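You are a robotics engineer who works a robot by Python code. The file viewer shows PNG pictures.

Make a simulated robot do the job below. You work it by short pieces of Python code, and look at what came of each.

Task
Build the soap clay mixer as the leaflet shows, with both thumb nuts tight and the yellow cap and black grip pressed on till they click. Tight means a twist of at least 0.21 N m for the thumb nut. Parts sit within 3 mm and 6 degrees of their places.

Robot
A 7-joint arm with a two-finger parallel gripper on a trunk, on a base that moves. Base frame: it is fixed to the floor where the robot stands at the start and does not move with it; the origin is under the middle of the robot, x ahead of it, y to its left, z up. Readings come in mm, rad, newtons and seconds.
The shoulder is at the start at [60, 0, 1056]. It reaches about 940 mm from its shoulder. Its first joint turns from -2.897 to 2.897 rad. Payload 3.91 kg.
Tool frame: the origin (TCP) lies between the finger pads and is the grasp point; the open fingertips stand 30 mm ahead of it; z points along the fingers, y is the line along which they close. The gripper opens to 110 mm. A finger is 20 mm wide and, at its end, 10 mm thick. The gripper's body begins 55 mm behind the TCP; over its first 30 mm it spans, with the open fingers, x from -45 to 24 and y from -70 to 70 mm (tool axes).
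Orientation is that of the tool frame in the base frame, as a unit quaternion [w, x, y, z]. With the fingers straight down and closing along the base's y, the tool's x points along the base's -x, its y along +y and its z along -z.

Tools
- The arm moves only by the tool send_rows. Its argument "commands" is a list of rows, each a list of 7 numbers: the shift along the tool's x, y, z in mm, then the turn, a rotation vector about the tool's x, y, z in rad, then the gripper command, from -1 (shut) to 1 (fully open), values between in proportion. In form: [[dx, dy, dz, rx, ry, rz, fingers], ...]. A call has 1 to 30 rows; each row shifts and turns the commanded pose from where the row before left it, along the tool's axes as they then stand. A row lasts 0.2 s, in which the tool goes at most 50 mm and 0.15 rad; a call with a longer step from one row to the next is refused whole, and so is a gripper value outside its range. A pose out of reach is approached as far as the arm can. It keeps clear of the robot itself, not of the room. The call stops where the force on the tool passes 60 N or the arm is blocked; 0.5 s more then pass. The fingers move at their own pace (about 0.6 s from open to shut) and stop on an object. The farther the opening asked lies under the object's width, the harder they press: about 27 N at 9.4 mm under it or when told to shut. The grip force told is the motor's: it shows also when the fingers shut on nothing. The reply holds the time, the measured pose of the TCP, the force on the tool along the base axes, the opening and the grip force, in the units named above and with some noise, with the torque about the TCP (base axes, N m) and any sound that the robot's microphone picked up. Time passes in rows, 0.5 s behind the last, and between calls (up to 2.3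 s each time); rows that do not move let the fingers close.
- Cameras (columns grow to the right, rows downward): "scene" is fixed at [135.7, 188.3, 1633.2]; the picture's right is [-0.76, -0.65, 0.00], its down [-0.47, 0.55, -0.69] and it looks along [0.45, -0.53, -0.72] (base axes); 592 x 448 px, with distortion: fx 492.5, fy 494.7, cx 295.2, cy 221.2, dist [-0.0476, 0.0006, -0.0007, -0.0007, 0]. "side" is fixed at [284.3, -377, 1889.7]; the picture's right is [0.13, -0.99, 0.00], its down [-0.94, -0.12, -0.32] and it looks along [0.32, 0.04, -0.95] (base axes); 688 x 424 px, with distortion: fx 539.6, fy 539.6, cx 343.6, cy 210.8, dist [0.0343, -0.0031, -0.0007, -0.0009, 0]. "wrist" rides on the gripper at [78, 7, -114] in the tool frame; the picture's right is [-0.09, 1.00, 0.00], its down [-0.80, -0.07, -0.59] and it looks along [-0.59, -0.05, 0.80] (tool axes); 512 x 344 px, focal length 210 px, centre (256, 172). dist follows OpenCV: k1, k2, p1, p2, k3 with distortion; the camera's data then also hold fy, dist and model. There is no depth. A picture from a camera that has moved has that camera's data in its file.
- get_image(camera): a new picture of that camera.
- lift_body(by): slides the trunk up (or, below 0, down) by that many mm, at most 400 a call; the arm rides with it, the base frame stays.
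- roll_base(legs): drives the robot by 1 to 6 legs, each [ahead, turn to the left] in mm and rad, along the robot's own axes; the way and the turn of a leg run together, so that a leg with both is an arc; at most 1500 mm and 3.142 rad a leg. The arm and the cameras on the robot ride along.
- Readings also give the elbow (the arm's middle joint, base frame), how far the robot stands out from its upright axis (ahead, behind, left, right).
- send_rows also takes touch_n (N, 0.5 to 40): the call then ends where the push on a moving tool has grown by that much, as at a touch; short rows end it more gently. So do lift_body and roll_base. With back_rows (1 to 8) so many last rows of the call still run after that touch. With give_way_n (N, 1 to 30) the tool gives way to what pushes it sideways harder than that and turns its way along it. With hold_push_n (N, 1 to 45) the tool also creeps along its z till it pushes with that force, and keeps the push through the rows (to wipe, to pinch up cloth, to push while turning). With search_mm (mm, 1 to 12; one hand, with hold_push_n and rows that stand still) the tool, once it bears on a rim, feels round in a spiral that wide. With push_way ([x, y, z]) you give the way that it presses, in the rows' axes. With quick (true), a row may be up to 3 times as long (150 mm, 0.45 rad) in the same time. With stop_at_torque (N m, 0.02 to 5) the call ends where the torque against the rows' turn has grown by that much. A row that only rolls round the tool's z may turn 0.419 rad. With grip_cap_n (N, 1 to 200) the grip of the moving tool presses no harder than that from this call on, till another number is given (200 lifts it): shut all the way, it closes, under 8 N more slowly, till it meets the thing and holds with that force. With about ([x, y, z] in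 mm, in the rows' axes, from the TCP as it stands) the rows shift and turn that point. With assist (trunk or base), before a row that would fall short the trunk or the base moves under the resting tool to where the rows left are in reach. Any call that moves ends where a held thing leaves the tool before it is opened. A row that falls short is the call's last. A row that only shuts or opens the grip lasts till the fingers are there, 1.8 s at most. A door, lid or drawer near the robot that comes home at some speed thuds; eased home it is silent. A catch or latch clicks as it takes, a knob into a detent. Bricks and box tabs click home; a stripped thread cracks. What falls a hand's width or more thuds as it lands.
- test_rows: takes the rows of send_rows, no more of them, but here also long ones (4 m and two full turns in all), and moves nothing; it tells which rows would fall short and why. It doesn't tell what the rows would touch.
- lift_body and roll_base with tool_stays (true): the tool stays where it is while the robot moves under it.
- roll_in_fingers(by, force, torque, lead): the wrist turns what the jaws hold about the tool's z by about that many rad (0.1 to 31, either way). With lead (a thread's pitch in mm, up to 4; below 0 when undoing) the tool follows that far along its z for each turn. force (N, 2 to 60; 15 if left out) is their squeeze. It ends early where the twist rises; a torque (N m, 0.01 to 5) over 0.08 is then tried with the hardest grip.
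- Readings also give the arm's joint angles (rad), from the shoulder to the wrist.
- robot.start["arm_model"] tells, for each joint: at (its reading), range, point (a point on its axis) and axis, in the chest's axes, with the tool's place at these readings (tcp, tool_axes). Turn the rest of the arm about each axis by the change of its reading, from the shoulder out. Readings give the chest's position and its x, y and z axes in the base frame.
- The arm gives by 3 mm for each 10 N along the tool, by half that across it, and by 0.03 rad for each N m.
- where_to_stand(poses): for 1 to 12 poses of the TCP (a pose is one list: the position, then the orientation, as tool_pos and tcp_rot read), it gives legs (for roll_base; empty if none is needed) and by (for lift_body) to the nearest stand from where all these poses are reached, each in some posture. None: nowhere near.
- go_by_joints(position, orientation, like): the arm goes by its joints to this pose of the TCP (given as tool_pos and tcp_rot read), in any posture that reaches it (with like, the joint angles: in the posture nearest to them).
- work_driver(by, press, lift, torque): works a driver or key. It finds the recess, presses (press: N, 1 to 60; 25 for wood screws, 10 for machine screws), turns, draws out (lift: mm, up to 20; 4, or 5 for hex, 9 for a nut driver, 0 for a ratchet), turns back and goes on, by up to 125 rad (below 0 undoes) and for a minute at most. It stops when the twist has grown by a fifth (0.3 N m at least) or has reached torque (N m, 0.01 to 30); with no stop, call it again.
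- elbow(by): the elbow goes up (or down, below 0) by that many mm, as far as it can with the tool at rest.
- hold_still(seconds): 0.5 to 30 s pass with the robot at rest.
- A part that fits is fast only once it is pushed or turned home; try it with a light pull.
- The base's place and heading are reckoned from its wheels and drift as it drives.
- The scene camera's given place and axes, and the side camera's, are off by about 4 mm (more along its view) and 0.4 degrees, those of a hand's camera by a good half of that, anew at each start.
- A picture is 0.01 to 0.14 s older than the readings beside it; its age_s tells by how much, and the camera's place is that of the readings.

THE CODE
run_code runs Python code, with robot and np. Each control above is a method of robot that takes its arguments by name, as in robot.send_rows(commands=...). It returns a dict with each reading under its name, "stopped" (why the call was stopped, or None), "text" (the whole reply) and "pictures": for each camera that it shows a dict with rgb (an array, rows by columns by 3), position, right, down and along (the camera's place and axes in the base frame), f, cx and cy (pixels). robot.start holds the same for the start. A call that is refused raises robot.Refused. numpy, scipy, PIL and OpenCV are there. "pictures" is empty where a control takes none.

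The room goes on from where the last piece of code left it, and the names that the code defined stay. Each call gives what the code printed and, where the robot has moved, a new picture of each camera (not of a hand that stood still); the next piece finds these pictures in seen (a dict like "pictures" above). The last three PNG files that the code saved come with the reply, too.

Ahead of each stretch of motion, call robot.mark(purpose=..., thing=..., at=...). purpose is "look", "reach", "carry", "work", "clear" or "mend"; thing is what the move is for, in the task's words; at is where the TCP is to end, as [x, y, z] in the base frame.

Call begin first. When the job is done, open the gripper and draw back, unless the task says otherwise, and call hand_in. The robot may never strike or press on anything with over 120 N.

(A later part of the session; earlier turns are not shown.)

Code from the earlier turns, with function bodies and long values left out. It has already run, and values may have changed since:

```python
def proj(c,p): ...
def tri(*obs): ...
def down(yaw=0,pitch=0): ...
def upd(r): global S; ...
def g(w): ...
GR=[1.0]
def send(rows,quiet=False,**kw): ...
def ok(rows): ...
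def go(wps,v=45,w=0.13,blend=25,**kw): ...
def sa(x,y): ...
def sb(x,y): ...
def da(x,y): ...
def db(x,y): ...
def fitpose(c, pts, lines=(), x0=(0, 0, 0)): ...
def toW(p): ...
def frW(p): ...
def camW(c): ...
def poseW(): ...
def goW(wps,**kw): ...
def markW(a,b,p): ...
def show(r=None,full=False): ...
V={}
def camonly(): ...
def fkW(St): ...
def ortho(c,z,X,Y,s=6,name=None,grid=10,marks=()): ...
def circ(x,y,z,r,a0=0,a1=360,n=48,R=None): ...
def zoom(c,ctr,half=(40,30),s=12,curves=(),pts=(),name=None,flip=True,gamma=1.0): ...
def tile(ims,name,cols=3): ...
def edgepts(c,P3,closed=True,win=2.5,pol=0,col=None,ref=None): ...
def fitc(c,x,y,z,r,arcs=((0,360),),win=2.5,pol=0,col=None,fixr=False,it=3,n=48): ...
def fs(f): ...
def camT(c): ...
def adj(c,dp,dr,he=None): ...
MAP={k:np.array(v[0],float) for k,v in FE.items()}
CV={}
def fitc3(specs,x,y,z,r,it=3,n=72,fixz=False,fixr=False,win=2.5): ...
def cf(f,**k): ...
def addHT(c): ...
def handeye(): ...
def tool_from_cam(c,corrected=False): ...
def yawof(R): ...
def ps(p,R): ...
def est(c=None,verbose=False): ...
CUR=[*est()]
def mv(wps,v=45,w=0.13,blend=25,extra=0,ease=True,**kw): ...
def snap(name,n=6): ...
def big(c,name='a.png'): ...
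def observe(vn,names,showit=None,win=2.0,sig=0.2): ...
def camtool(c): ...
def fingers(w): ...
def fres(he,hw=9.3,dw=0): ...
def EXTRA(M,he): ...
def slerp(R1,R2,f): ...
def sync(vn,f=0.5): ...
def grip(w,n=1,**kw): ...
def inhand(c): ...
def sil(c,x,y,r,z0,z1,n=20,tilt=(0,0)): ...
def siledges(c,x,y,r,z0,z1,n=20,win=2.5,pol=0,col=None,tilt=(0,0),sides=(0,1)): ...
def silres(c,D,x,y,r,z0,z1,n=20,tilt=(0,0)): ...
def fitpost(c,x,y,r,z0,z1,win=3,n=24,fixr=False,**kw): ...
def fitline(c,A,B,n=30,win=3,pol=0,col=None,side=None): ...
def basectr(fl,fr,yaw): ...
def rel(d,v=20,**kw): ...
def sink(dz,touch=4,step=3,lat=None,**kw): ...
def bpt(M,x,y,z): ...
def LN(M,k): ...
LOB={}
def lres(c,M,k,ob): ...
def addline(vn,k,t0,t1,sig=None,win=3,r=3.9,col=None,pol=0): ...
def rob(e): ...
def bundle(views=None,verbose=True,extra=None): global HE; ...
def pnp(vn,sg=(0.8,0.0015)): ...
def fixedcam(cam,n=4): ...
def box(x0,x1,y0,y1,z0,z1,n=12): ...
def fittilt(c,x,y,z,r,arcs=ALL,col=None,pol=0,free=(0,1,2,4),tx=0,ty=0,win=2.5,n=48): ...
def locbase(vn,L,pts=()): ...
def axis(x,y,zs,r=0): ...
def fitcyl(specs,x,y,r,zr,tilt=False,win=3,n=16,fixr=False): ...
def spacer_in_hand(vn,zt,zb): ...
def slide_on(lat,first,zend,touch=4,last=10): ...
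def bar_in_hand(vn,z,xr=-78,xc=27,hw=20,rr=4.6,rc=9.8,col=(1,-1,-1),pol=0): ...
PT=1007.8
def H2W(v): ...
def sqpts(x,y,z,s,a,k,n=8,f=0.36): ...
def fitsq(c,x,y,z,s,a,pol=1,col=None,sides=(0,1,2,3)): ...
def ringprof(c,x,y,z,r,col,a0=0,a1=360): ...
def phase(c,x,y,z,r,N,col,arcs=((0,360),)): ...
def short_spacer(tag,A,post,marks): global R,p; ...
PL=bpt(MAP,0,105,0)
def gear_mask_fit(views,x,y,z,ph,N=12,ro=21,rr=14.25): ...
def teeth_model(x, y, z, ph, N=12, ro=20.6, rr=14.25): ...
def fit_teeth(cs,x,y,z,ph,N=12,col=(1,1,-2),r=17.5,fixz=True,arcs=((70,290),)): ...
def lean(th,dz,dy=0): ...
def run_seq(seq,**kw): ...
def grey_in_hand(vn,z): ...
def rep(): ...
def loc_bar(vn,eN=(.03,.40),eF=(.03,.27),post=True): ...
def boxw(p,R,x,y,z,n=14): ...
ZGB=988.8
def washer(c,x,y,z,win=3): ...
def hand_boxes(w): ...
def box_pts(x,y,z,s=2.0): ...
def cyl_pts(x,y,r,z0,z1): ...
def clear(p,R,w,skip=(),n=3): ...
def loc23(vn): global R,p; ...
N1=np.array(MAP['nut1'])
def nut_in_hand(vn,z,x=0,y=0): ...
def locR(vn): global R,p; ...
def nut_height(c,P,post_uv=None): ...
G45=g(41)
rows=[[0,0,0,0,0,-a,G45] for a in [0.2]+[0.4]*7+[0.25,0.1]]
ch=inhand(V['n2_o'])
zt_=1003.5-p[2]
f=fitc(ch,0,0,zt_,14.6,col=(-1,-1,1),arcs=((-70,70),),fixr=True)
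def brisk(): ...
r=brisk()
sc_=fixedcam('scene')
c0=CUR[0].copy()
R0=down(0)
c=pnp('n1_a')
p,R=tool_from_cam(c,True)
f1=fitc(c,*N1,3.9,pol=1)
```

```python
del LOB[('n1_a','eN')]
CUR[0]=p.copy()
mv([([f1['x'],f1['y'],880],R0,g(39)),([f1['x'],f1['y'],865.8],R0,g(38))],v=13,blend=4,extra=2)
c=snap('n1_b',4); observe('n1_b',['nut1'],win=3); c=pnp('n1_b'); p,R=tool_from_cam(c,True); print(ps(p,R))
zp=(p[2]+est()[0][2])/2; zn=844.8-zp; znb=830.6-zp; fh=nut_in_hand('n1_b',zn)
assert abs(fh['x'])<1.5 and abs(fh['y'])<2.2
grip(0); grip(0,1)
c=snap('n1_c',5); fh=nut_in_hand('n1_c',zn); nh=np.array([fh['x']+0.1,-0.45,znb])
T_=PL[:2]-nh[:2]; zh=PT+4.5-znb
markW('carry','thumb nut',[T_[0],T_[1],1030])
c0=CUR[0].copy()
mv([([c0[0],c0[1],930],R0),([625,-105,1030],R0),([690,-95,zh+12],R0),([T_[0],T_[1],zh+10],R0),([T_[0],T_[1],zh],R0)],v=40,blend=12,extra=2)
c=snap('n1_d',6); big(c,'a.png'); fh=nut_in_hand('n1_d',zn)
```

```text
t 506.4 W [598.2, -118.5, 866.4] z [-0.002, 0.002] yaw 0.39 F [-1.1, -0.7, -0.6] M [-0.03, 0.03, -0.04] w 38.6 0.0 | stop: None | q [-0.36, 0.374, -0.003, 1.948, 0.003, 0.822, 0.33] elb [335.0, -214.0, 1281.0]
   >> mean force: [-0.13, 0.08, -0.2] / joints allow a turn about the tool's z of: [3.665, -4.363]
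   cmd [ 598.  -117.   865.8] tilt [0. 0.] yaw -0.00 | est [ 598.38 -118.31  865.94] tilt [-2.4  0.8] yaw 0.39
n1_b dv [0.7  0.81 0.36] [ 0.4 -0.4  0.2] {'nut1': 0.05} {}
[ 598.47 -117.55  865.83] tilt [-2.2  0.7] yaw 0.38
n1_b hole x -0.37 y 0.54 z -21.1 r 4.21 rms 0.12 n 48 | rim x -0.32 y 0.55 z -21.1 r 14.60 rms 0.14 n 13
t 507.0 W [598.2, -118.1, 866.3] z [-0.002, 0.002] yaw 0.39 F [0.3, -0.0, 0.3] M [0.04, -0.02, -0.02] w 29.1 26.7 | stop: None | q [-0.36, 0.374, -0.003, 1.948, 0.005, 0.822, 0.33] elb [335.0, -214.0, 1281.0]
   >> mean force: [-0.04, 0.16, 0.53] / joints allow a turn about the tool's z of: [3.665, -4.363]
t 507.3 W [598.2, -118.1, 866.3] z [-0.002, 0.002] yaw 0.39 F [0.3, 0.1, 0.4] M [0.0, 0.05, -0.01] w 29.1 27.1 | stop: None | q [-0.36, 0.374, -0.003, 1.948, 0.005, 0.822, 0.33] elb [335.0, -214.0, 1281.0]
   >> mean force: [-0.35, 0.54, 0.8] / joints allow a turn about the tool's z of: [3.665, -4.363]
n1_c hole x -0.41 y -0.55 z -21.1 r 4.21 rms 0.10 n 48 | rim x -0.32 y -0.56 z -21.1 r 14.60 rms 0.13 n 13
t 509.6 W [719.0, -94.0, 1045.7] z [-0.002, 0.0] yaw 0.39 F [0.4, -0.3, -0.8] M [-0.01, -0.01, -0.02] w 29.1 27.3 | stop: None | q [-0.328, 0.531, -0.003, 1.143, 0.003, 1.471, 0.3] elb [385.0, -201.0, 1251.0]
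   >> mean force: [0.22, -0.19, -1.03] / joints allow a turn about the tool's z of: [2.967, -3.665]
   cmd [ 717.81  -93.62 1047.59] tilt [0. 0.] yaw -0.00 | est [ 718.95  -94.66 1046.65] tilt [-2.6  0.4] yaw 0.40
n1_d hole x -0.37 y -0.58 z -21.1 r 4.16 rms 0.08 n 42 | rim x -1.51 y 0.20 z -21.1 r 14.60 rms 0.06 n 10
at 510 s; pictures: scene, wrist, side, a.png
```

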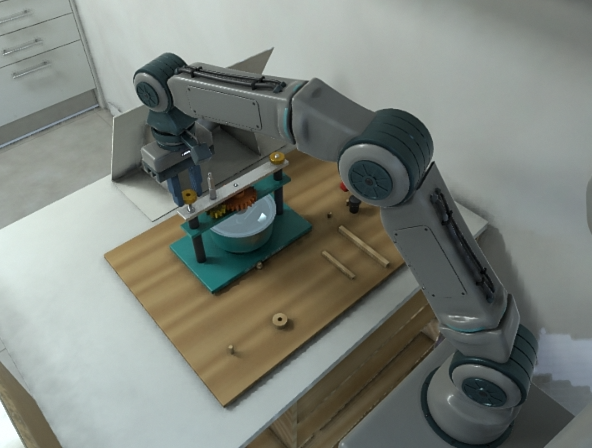

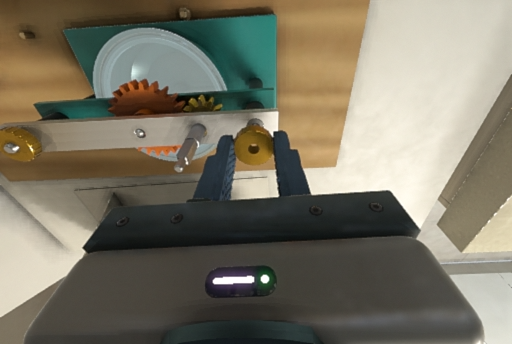

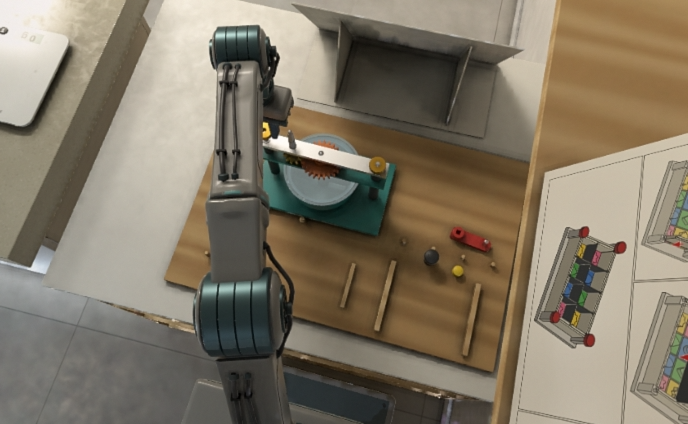

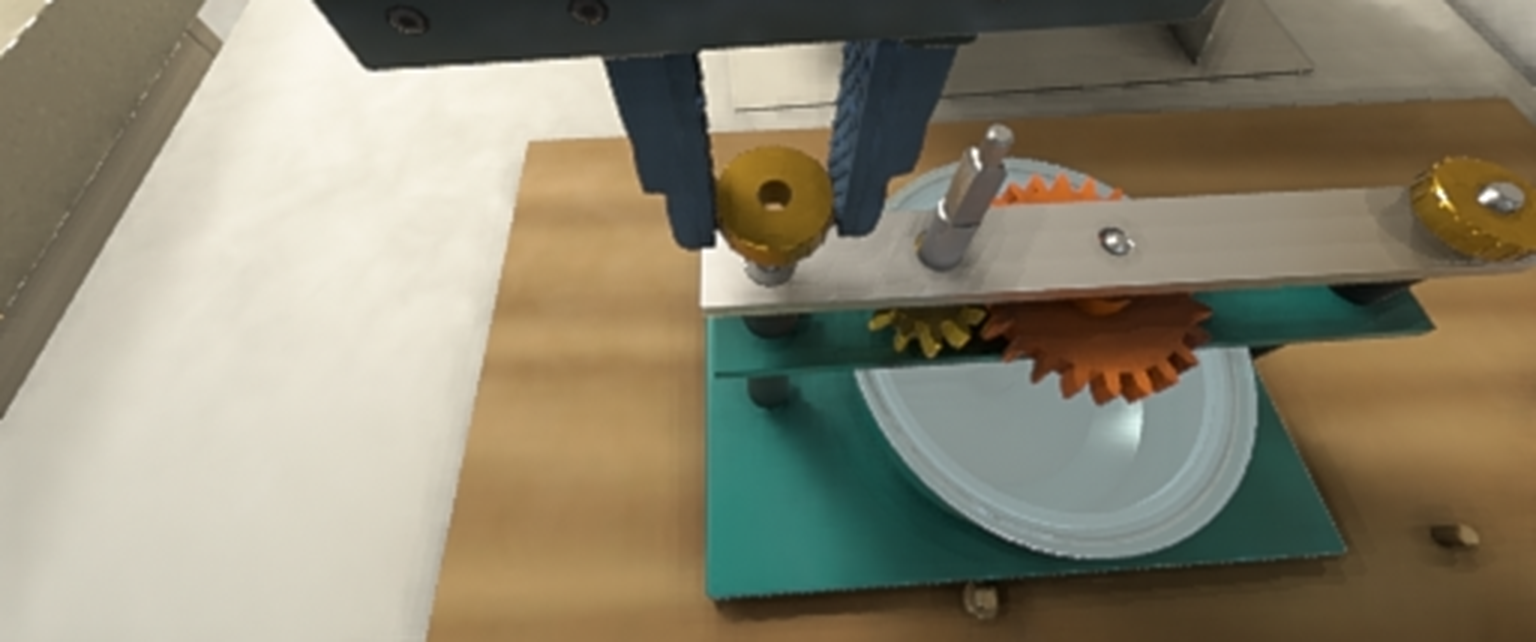

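```python
def locL(vn):
    global p,R
    c,cvs=locbase(vn,[('eN',.02,.97),('eR',.03,.3),('eL',.03,.35)]); p,R=tool_from_cam(c,True)
    fw=fitc(c,PL[0],PL[1],ZGB+0.5,8,arcs=((130,230),),pol=1,fixr=True); fC=fitc(c,715.2,-199.3,ZGB,4.5,pol=1); fP=fitc(c,716.5,-145.3,ZGB,6.7,arcs=((60,250),),pol=1,fixr=True)
    print('washer',fs(fw) if fw else None,'| centre',fs(fC),'| P',fs(fP)); return c
c=locL('n1_d'); PLt=np.array([717.5,-94.1]); print('nut',H2W(nh),'post',PLt)
d=PLt-H2W(nh)[:2]; assert np.abs(d).max()<2.5
CUR[0]=p.copy()
r=sink(22,touch=3,step=2,lat=d)
c=snap('n1_e',6); fh=nut_in_hand('n1_e',zn); c=locL('n1_e'); print('nut',H2W(nh),'post',PLt)
zoom(c,(254,143),(28,28),13,name='b.png',gamma=1.0)
```

```text
n1_d dv [0.   0.71 0.54] [ 0.4 -0.   0.1] {} {'eN': 0.02, 'eR': 0.25, 'eL': 0.33}
tool [ 718.37  -94.69 1047.53] tilt [-2.   1.3] yaw 0.38
washer x 716.93 y -94.19 z 989.3 r 8.00 rms 0.15 n 13 | centre x 714.93 y -198.73 z 988.8 r 4.66 rms 0.15 n 48 | P x 716.15 y -144.87 z 988.8 r 6.70 rms 0.16 n 25
nut [ 717.993  -95.096 1012.241] post [717.5 -94.1]
t 512.4 W [717.8, -93.5, 1030.9] z [-0.002, 0.0] yaw 0.39 F [0.4, -0.2, 0.5] M [0.02, -0.01, 0.0] w 29.1 26.7 | stop: stopped in row 11: the force on the tool changed by as much as was asked; the commanded pose now lies on the row's line, as far along as the tool got | q [-0.33, 0.532, -0.003, 1.189, 0.003, 1.422, 0.302] elb [384.0, -200.0, 1252.0]
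   >> joints allow a turn about the tool's z of: [2.967, -3.665] / stopped in row 11: the force on the tool changed by as much as was asked; the commanded pose now lies on the row's line, as far along as the tool got
   cmd [ 717.87  -93.69 1025.53] tilt [0. 0.] yaw -0.00 | est [ 718.3   -93.35 1030.78] tilt [-2.6  0.7] yaw 0.36
n1_e hole x -0.50 y -0.50 z -21.1 r 4.42 rms 0.13 n 48 | rim x -1.66 y -0.02 z -21.1 r 14.60 rms 0.10 n 11
n1_e dv [ 0.26 -0.82 -0.39] [-0.6 -0.2  0.7] {} {'eN': 0.24, 'eR': 0.23, 'eL': 0.27}
tool [ 718.15  -93.87 1030.46] tilt [-3.8  0.5] yaw 0.32
washer x 716.08 y -94.36 z 989.3 r 8.00 rms 0.54 n 11 | centre x 715.17 y -199.29 z 988.8 r 4.61 rms 0.14 n 48 | P x 716.55 y -145.29 z 988.8 r 6.70 rms 0.15 n 25
nut [717.708 -94.31  995.176] post [717.5 -94.1]
at 512 s; pictures: scene, wrist, side, b.png
```

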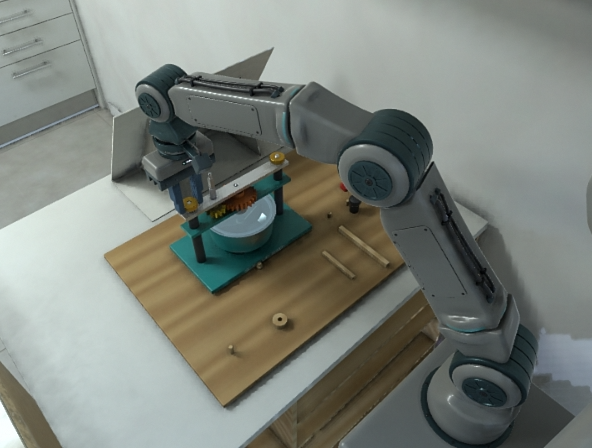

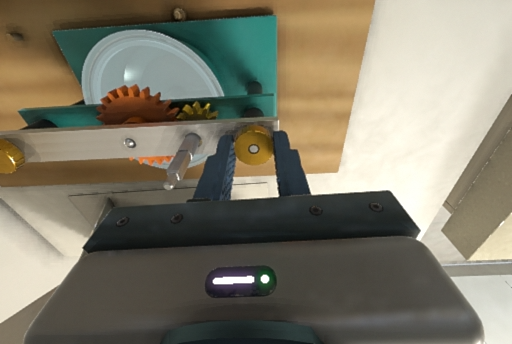

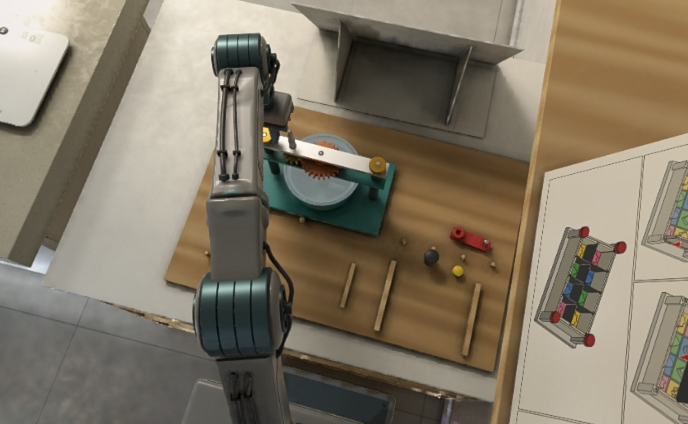

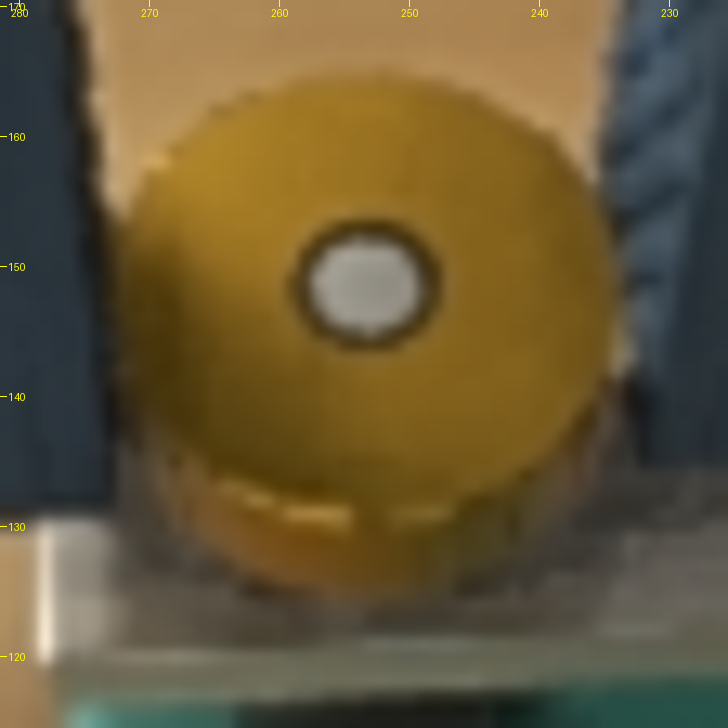

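```python
markW('work','thumb nut',[717.7,-94,1025])
r=upd(robot.roll_in_fingers(by=27,force=60,torque=0.24,lead=1.25)); print(r['text'][-200:]); show(r)
CUR[:]=est(); GR[0]=g(r['grip_width']); print(ps(*CUR))
c=snap('n1_f',6)
sc_=fixedcam('scene'); tile([zoom(c,(254,148),(30,28),12,gamma=0.7),zoom(sc_,(195,200),(26,24),14,flip=False)],'b.png',2)
```

```text
ds out: [700.0, 250.0, 258.0, 258.0]
chest position: [393.6, -345.7, 942.3]
chest axes: [[0.9993, 0.0377, -0.0001], [-0.0377, 0.9993, -0.0002], [0.0001, 0.0002, 1.0]]
fingers rolled: 18.326
strokes: 7
t 573.5 W [716.5, -92.5, 1025.7] z [0.003, -0.005] yaw -150.17 F [-0.2, -0.1, -1.1] M [-0.01, 0.01, 0.0] w 45.2 0.0 | stop: None | q [-0.607, 0.559, -0.461, 1.213, 0.236, 1.419, 2.777] elb [371.0, -154.0, 1245.0]
   >> mean force: [0.0, -0.11, -0.2] / fingers rolled: 18.326 / strokes: 7
[ 717.26  -93.23 1025.95] tilt [ 4.7 -4.6] yaw -150.17
at 574 s; pictures: scene, wrist, side, b.png
```

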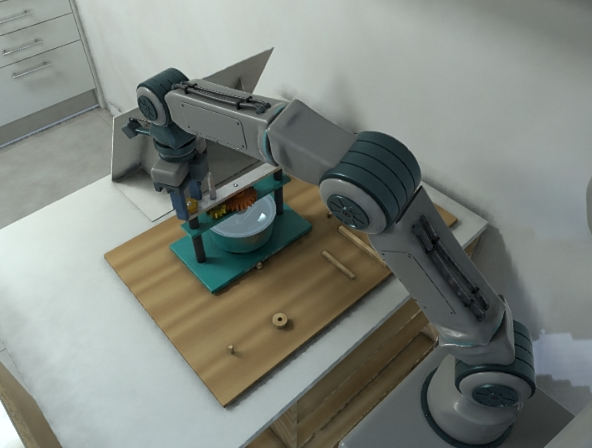

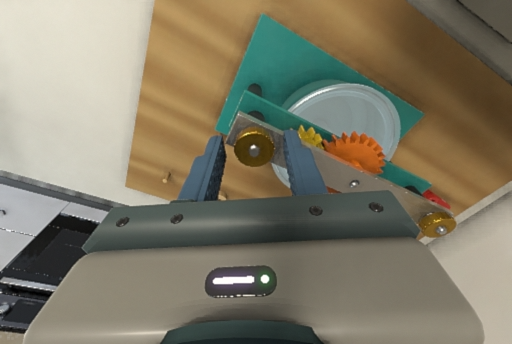

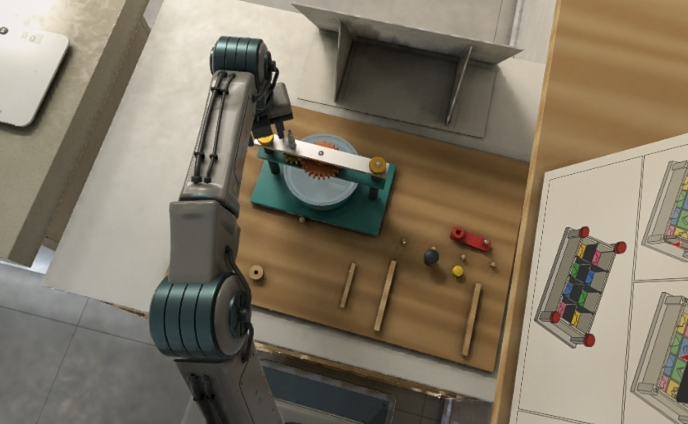

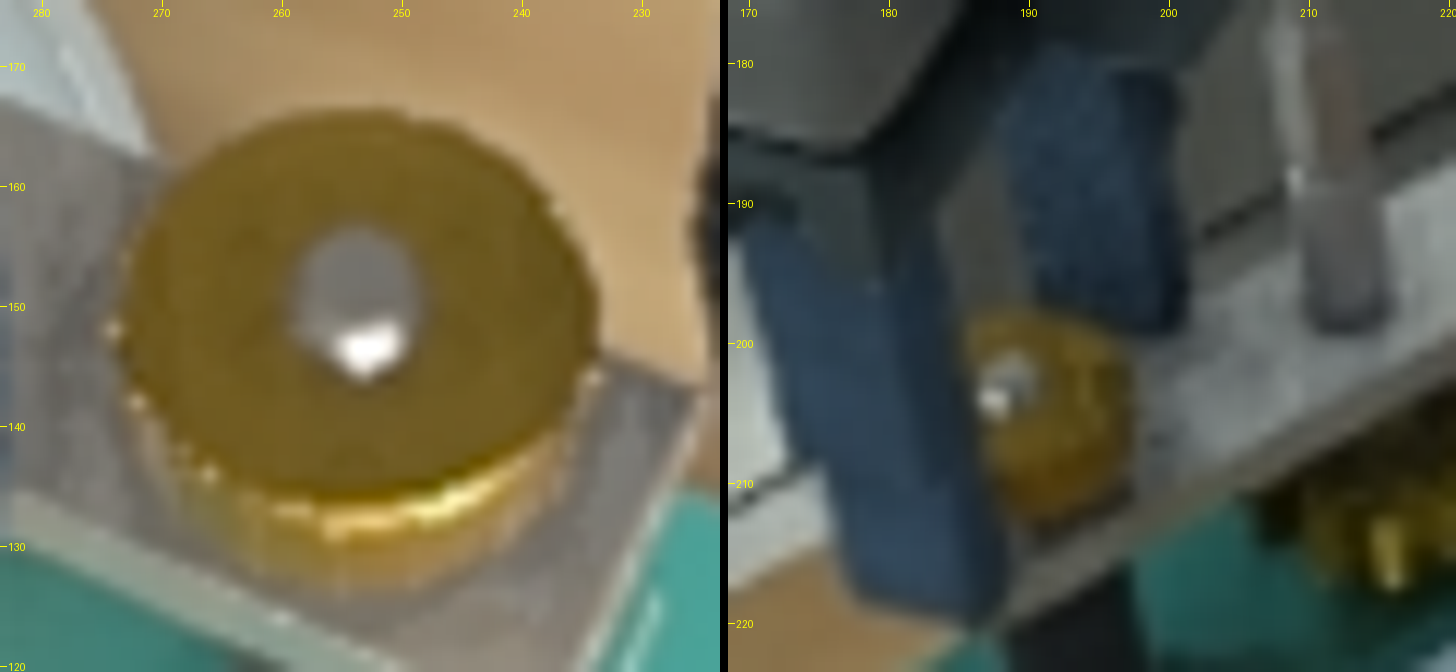

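```python
r=upd(robot.roll_in_fingers(by=9,force=60,torque=0.24,lead=1.25)); print(r['text'][-200:]); show(r)
CUR[:]=est(); GR[0]=g(r['grip_width']); print(ps(*CUR))
c=snap('n1_g',6)
sc_=fixedcam('scene'); tile([zoom(c,(254,148),(30,28),12,gamma=0.7),zoom(sc_,(195,200),(26,24),14,flip=False)],'b.png',2)
```

```text
-345.7, 942.3]
chest axes: [[0.9993, 0.0377, -0.0001], [-0.0377, 0.9993, -0.0001], [0.0001, 0.0001, 1.0]]
fingers rolled: 7.557
strokes: 5
stopped: the twist at the wrist rose to the torque asked for
t 619.7 W [717.2, -92.6, 1022.5] z [0.016, -0.004] yaw 3.02 F [-0.1, 0.7, 0.5] M [0.02, -0.0, 0.04] w 44.7 0.1 | stop: the twist at the wrist rose to the torque asked for | q [-0.293, 0.522, 0.065, 1.227, -0.042, 1.381, 0.286] elb [383.0, -207.0, 1252.0]
   >> mean force: [-0.13, -0.21, 0.2] / fingers rolled: 7.557 / strokes: 5 / stopped: the twist at the wrist rose to the torque asked for
[ 717.38  -92.93 1022.88] tilt [15.3 -4.2] yaw 3.05
at 620 s; pictures: scene, wrist, side, b.png
```

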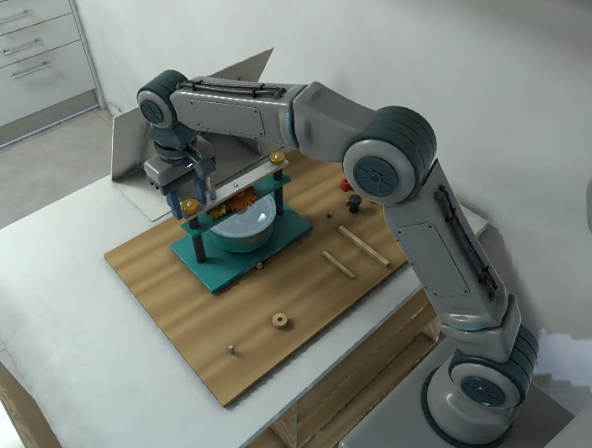

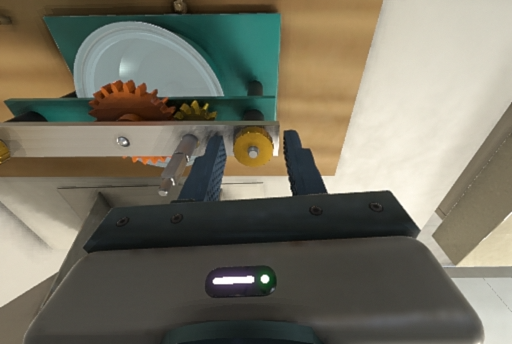

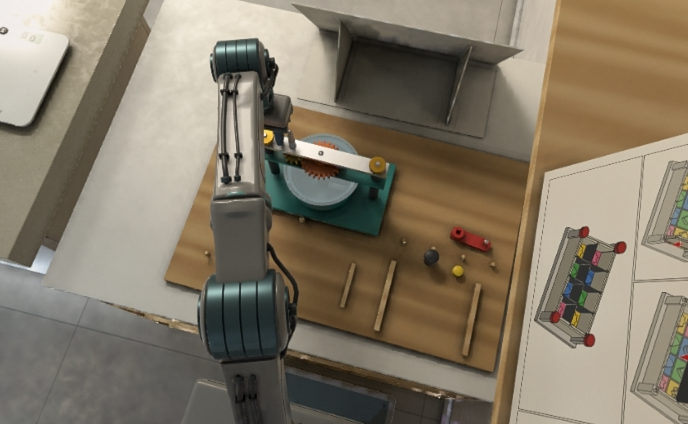

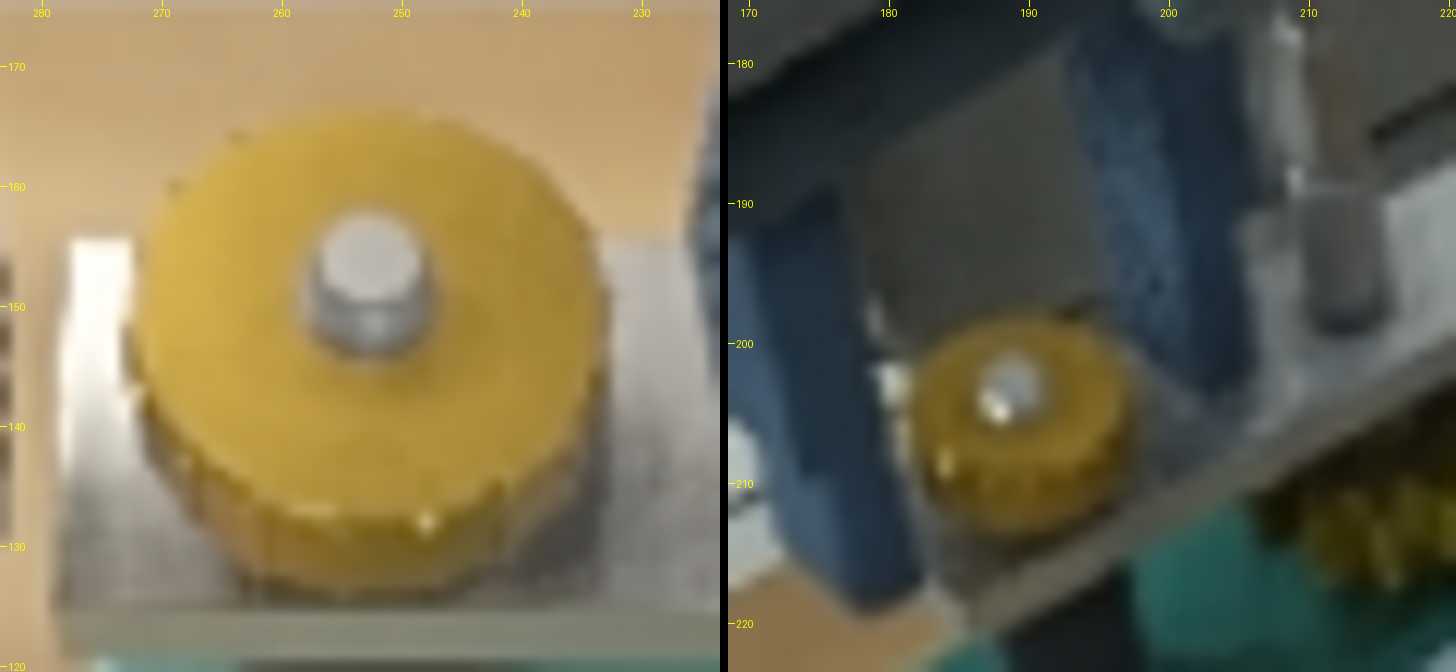

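```python
def brisk():
    rows=[[0,-0.3,-1.0,0,0,0,g(36)],[0,0,0,0,0,0,-1]]+[[0,0,0,0,0,a,-1] for a in (0.15,0.35,0.35,0.35)]+[[0,0,0,0,0,a,g(41)] for a in (0.28,0.15,0.06)]
    r=send(rows); CUR[:]=est(); return r
r=brisk(); print(r['text'][-120:])
c=snap('n1_h',6); big(c,'a.png')
sc_=fixedcam('scene'); zoom(sc_,(240,222),(85,75),6,curves=[np.concatenate([np.linspace(*LN(MAP,k),30) for k in('eN','eL','eR')])],flip=False,name='b.png')
```

```text
t 622.3 W [717.5, -94.1, 1024.2] z [0.015, -0.008] yaw -93.97 F [0.3, 0.2, -0.4] M [-0.01, 0.03, -0.03] w 40.5 0.1 | stop: None | q [-0.494, 0.531, -0.264, 1.223, 0.124, 1.389, 1.869] elb [373.0, -175.0, 1250.0]
   >> joints allow a turn about the tool's z of: [1.222, -5.236]
ition: [393.7, -345.5, 942.3]
chest axes: [[0.9993, 0.0377, -0.0003], [-0.0377, 0.9993, -0.0003], [0.0003, 0.0003, 1.0]]
at 622 s; pictures: scene, wrist, side, a.png, b.png
```

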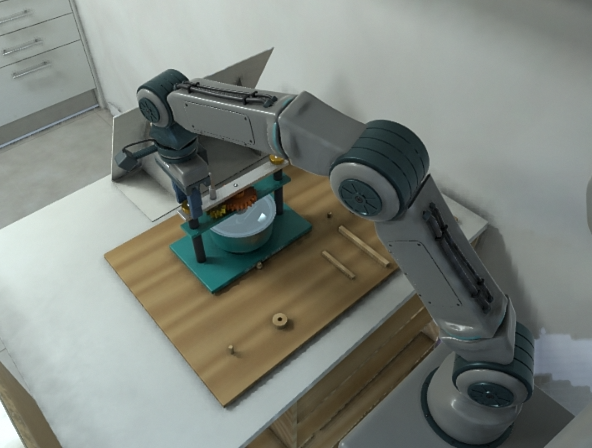

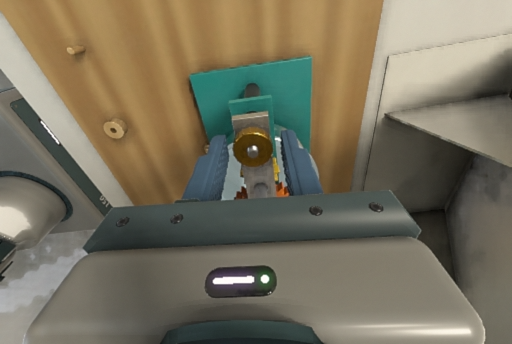

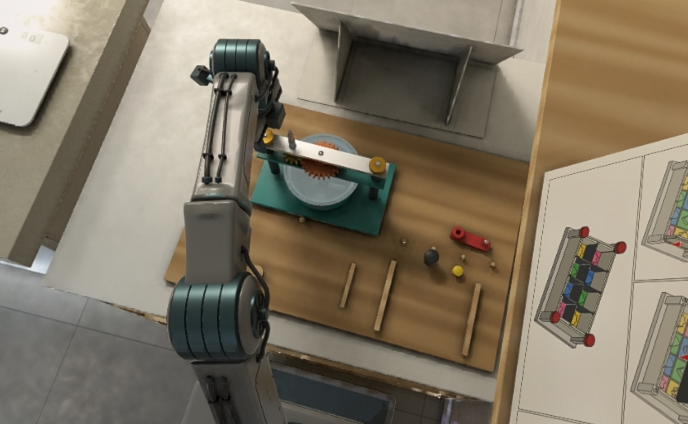

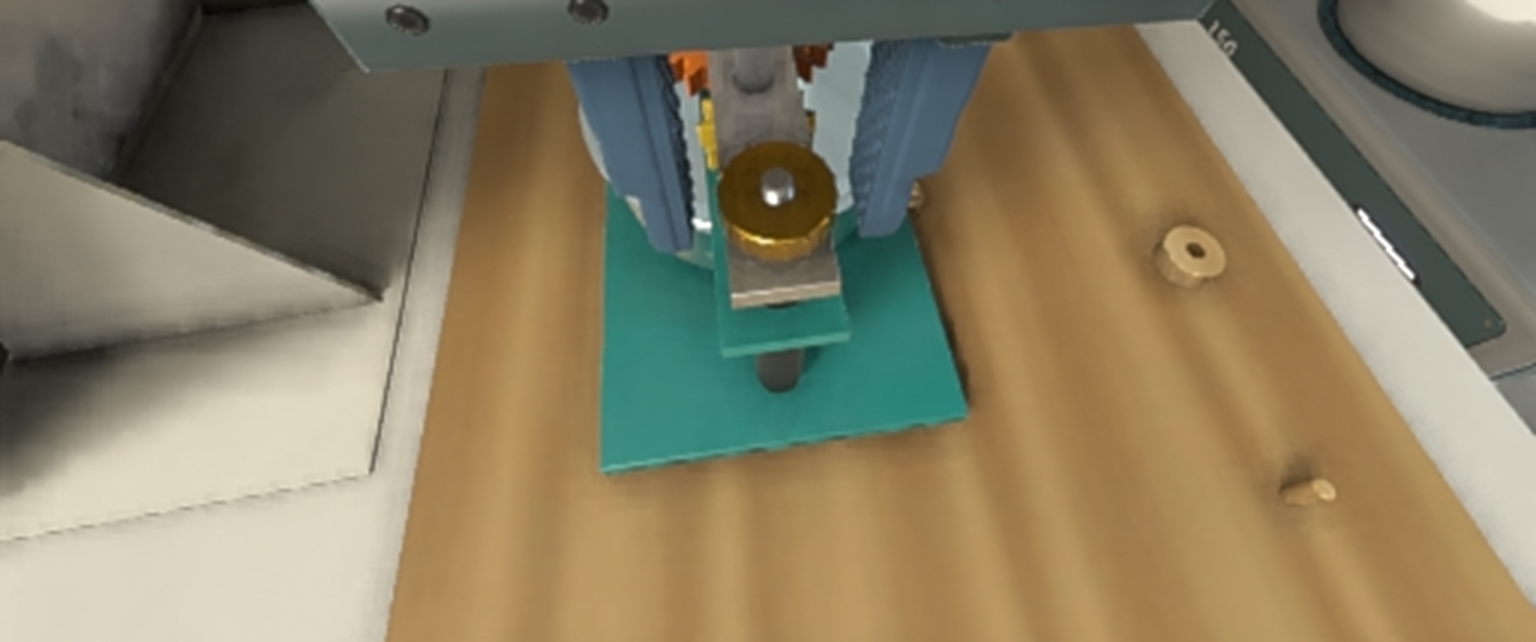

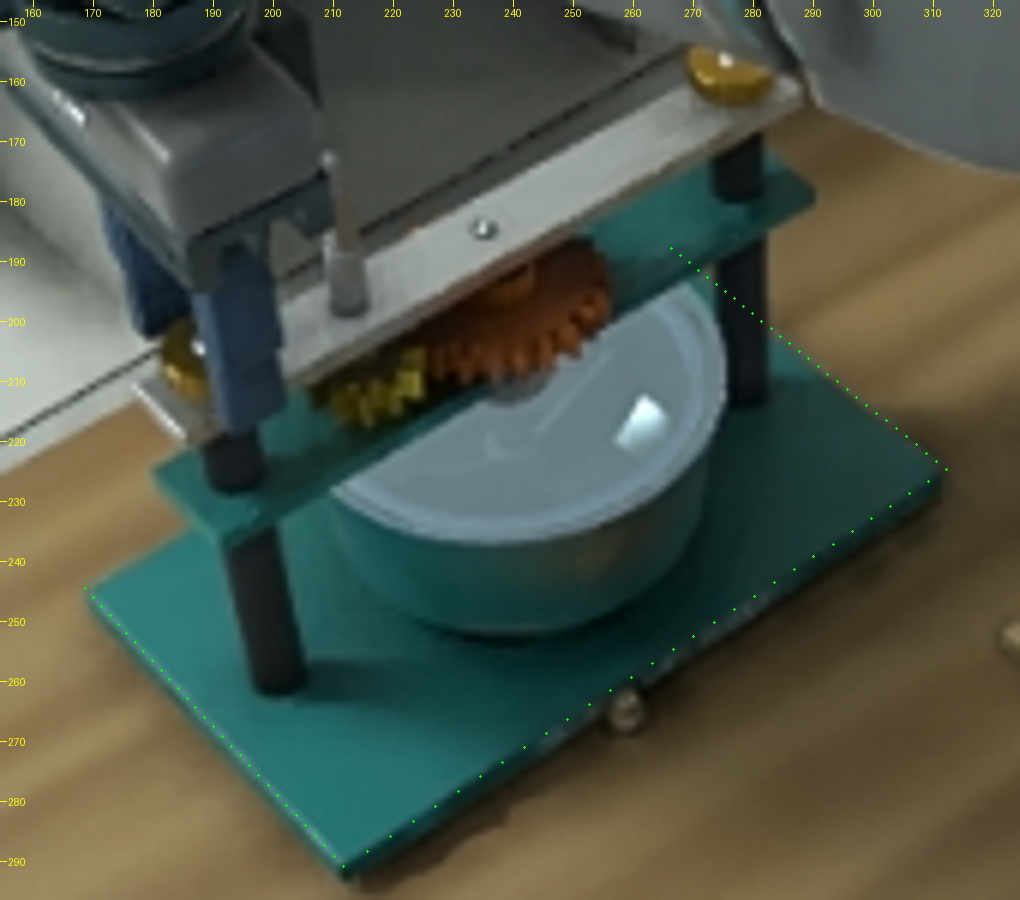

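```python
RED=(-1,1,1)
fhub=fitc3([(CV['n2_a'],((-100,90),),(-1,1,1)),(CV['teal_a'],((-30,150),),(-1,1,1)),(CV['w1_b0'],((-120,40),),(-1,1,1)),(CV['gr_a'],((-50,110),),(-1,1,1)),(CV['n2_b'],((-120,50),),(-1,1,1))],676,-487,853,12,win=4); print('hub',fs(fhub))
ims=[]
for vn in ('n2_a','n2_b','teal_a','gr_a','w2_a','n2_g'):
    ims.append(zoom(CV[vn],[675,-510,845],(62,46),4,curves=[cf(fhub)],gamma=0.8))
tile(ims,'a.png',3)
tile([ortho(CV[v],fhub['z'],(655,697),(-508,-466),10,grid=5,marks=[(fhub['x'],fhub['y'],fhub['r'])]) for v in ('n2_a','n2_b','teal_a')],'b.png',3)
tile([ortho(CV[v],840.6,(650,700),(-565,-465),7,grid=10) for v in ('n2_a','n2_b','teal_a','n2_g')],'c.png',2)
```

```text
hub x 673.20 y -487.00 z 852.4 r 11.90 rms 0.43 n 145
at 622 s; pictures: a.png, b.png, c.png
```

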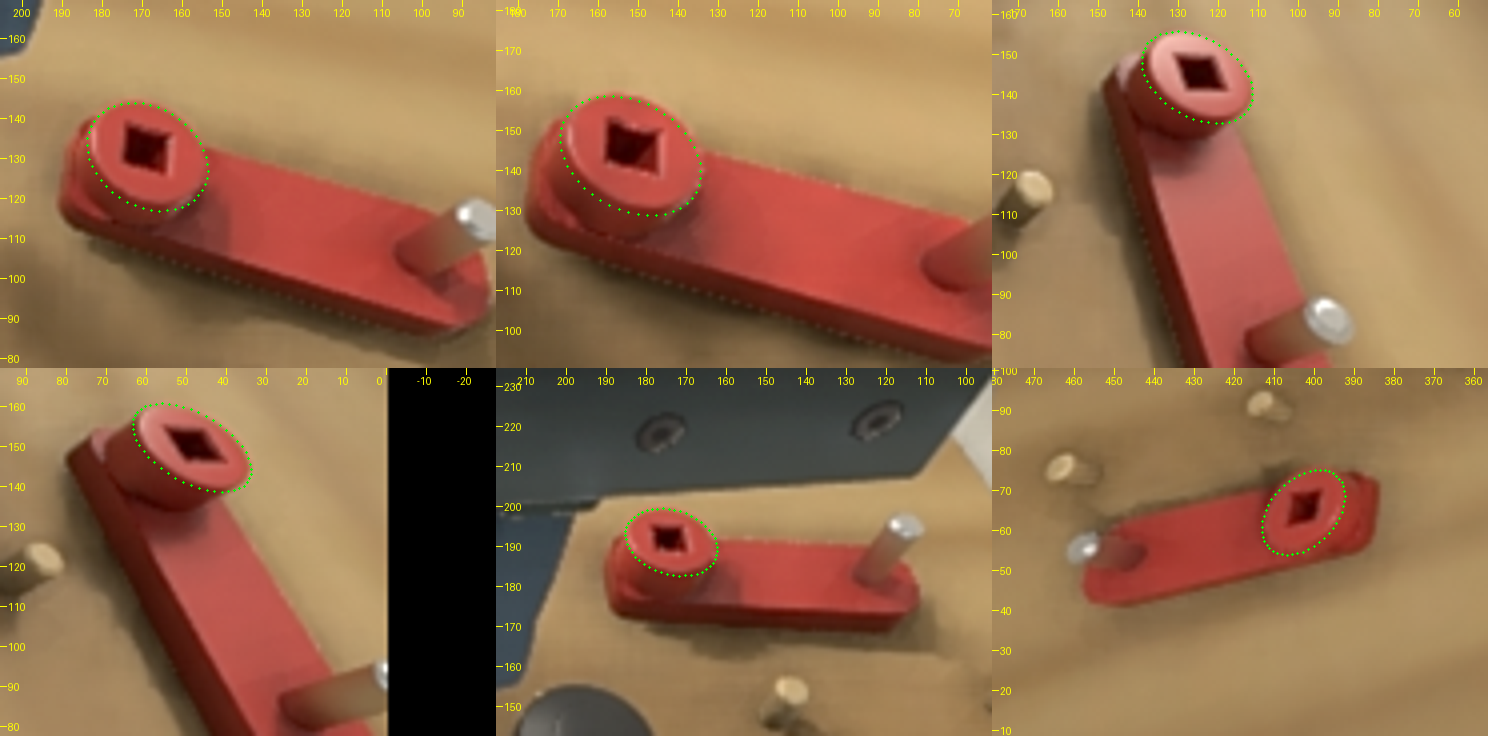

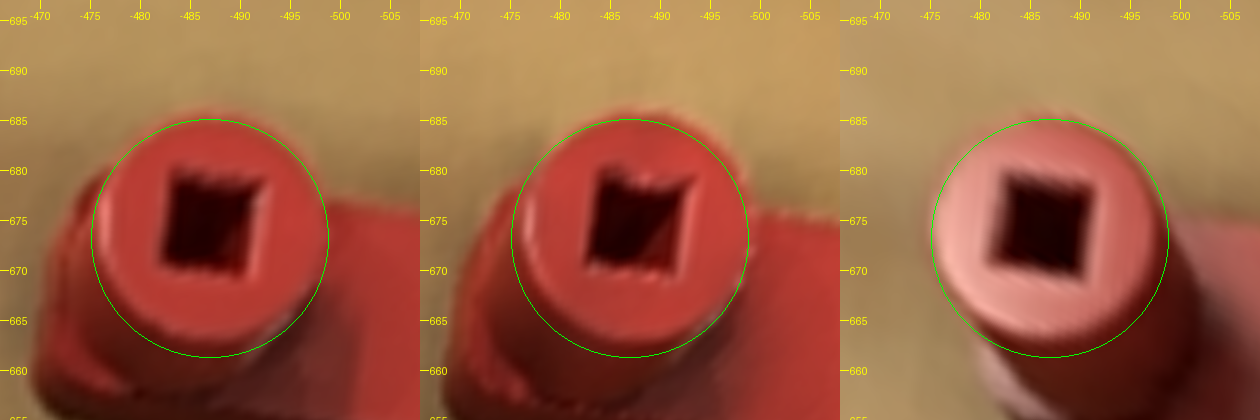

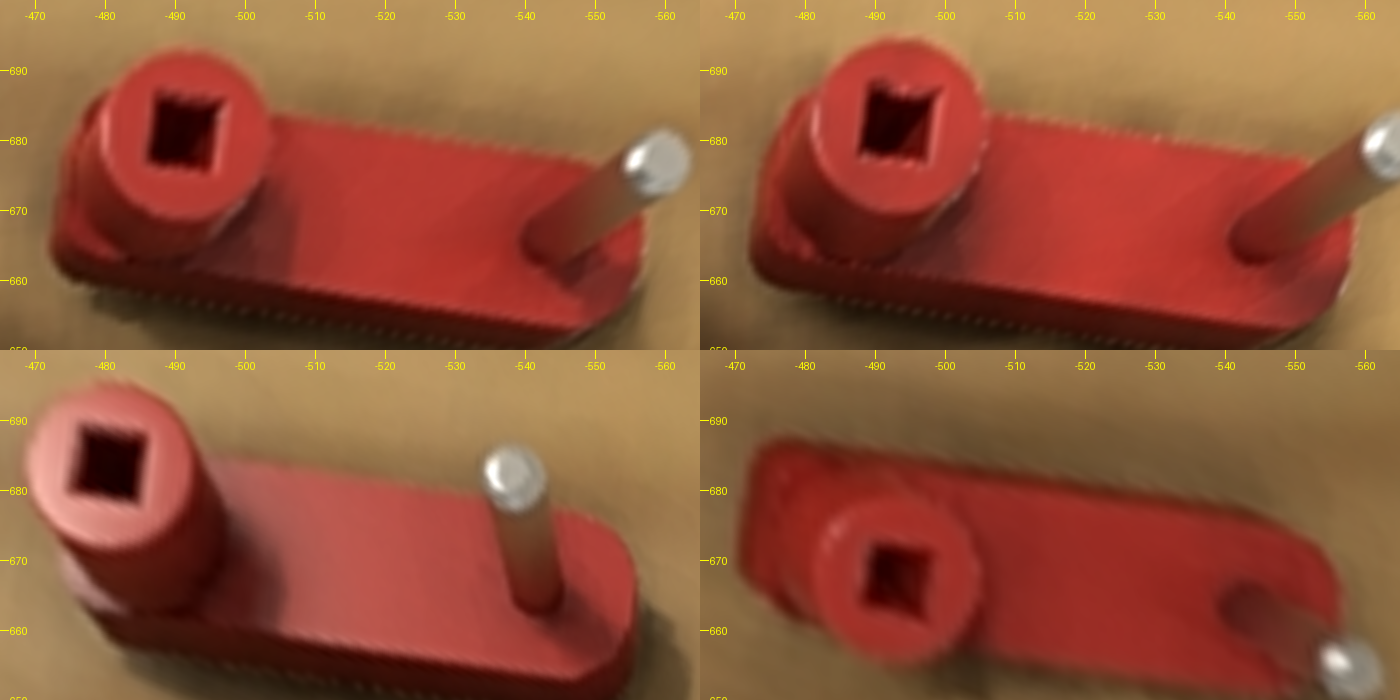

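```python
for vn in ('n2_a','n2_b','teal_a','gr_a','w2_a'):
    P_,rms=fitsq(CV[vn],674.4,-486.8,852.6,9,-8.5,pol=1); print(vn,P_.round(2),round(rms,2))
print('hub top z',tri(*[(CV[vn],*proj(CV[vn],[*fitsq(CV[vn],674.4,-486.8,852.6,9,-8.5,pol=1)[0][:2],852.6])[0]) for vn in('n2_a','teal_a','gr_a','w2_a','s3_e','n2_o')]))
print('pin top',tri(*[(CV[vn],*proj(CV[vn],[x_,y_,840.6])[0]) for vn,x_,y_ in(('n2_a',677.2,-559.0),('teal_a',682.2,-538.3),('n2_g',654.6,-558.2))]))
for z in (838.6,839.6,840.6):
    o=[]
    for vn in('n2_a','teal_a','n2_g'):
        la=fitline(CV[vn],[683.8,-503,z],[679.2,-533,z],col=(-1,1,1),win=3); o.append((vn,la['A'][:2].round(1),round(la['ang'],2)))
    print(z,o)
for vn in ('w2_e','n1_d','n1_e'):
    c=CV[vn]
    print(vn,'pinion',np.round(phase(c,716.3,-145.3,966.2,17.5,12,(1,1,-2),arcs=((135,225),)),1),'gear',np.round(phase(c,715,-199,966.3,36,24,(2,-1,-1),arcs=((150,215),)),1))
sq=lambda z,a:np.concatenate([sqpts(716.4,-145.3,z,8,a,k,8,.5) for k in range(4)])
tile([zoom(CV[v],[716.4,-145.3,1030],(24,30),12,curves=[sq(1015.3,-1.5),sq(1036.5,-1.5),circ(716.4,-145.3,1048,2,0,360,12)]) for v in('w2_e','n1_e')]+[ortho(CV['n1_e'],966.2,(685,745),(-175,-115),10,marks=[(716.3,-145.3,21)])],'a.png',3)
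```

```text
n2_a [ 674.22 -486.73    8.55   -6.45] 0.09
n2_b [ 674.39 -487.48    8.79   -7.42] 0.23
teal_a [ 674.35 -486.38    9.17  -10.35] 0.14
gr_a [ 674.12 -486.75    9.18   -9.77] 0.23
w2_a [ 674.04 -486.66    8.33   -8.89] 0.15
hub top z (array([ 674.447, -486.506,  852.268]), [0.3, 0.3, 0.1, 0.4, 0.2, 0.8])
pin top (array([ 664.702, -541.657,  863.296]), [0.5, 0.4, 0.4])
838.6 [('n2_a', array([ 685.2, -503.2]), np.float64(-98.8)), ('teal_a', array([ 685. , -503.2]), np.float64(-98.48)), ('n2_g', array([ 683.1, -502.9]), np.float64(-98.57))]
839.6 [('n2_a', array([ 684.6, -503.1]), np.float64(-98.73)), ('teal_a', array([ 684.4, -503.1]), np.float64(-98.84)), ('n2_g', array([ 683.4, -502.9]), np.float64(-98.62))]
840.6 [('n2_a', array([ 684., -503.]), np.float64(-98.85)), ('teal_a', array([ 683.7, -503. ]), np.float64(-98.87)), ('n2_g', array([ 683.6, -503. ]), np.float64(-98.59))]
w2_e pinion [-12.2   6.6] gear [ 6.7 22.1]
n1_d pinion [-14.2   8.8] gear [ 6.  21.2]
n1_e pinion [-14.1  10.4] gear [ 6.9 22.3]
at 622 s; pictures: a.png
```

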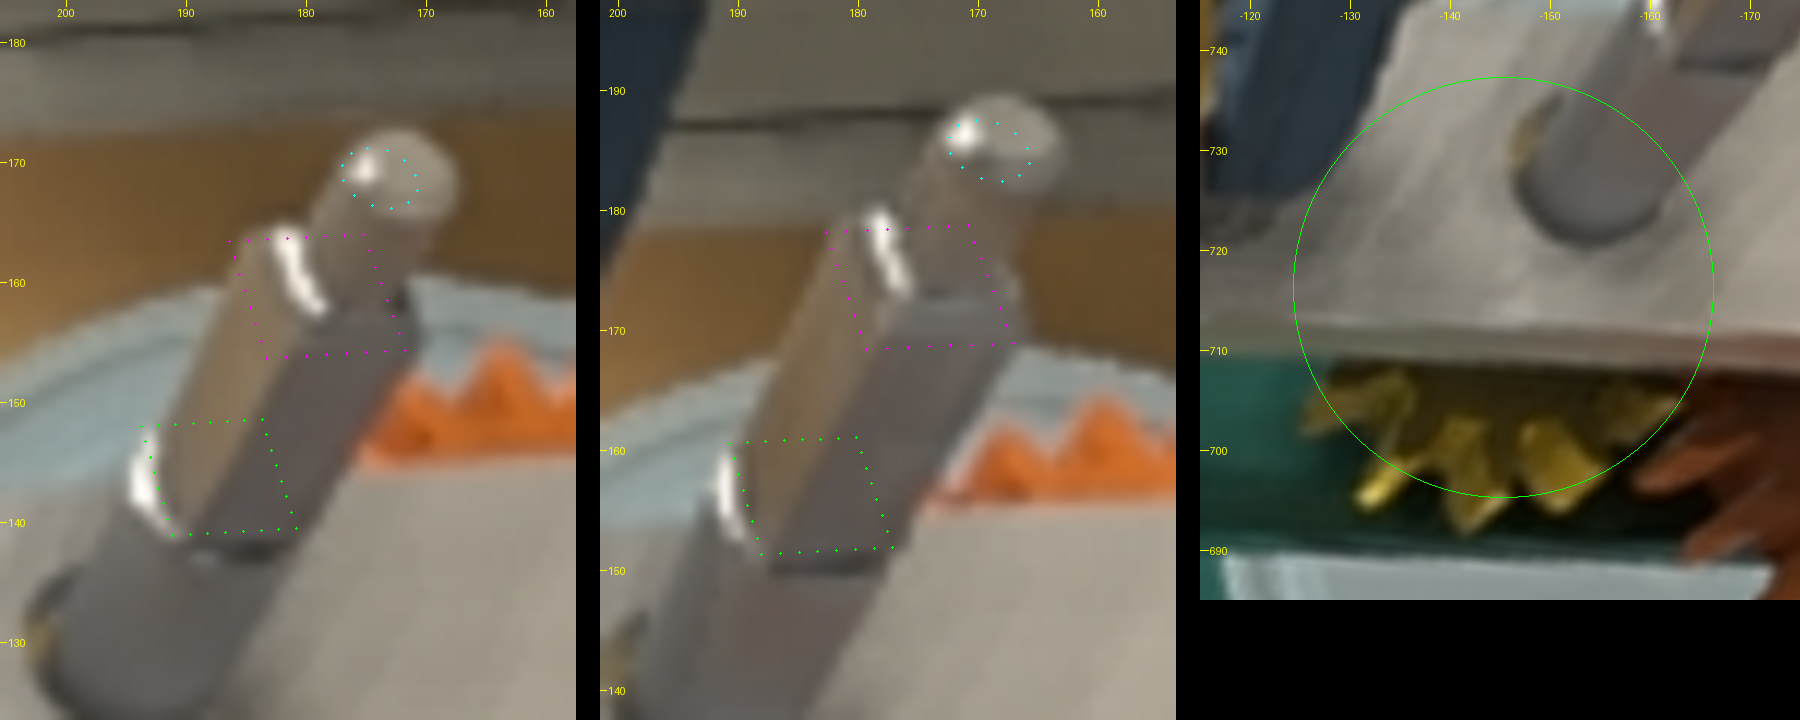

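```python
markW('clear','thumb nut',[717.5,-94,1050])
HUB=np.array([674.3,-486.7]); yc=-98.75; uc=np.array([np.cos(np.radians(yc)),np.sin(np.radians(yc))]); A=HUB+2*uc; Rc=down(yc)
markW('reach','red crank',[A[0],A[1],864.3])
c0=CUR[0].copy()
mv([([c0[0],c0[1],1055],down(-94),g(41)),([655,-120,1075],down(-95),g(40)),([650,-400,1030],Rc,g(36)),([A[0],A[1],965],Rc,g(35)),([A[0],A[1],900],Rc,g(35))],v=44,blend=14,extra=2)
c=snap('cr_a',6); big(c,'a.png')
```

```text
t 625.6 W [673.6, -487.5, 899.4] z [0.002, 0.001] yaw -98.43 F [0.2, -0.2, 0.8] M [-0.02, 0.03, -0.04] w 35.4 0.0 | stop: None | q [0.103, 0.574, -0.417, 1.555, 0.257, 1.065, 1.117] elb [399.0, -312.0, 1241.0]
   >> mean force: [0.11, 0.35, -0.25] / joints allow a turn about the tool's z of: [2.443, -5.061]
   cmd [ 674.   -488.68  900.  ] tilt [0. 0.] yaw -98.75 | est [ 674.65 -488.58  900.08] tilt [1.7 1.5] yaw -98.49
at 626 s; pictures: scene, wrist, side, a.png
```

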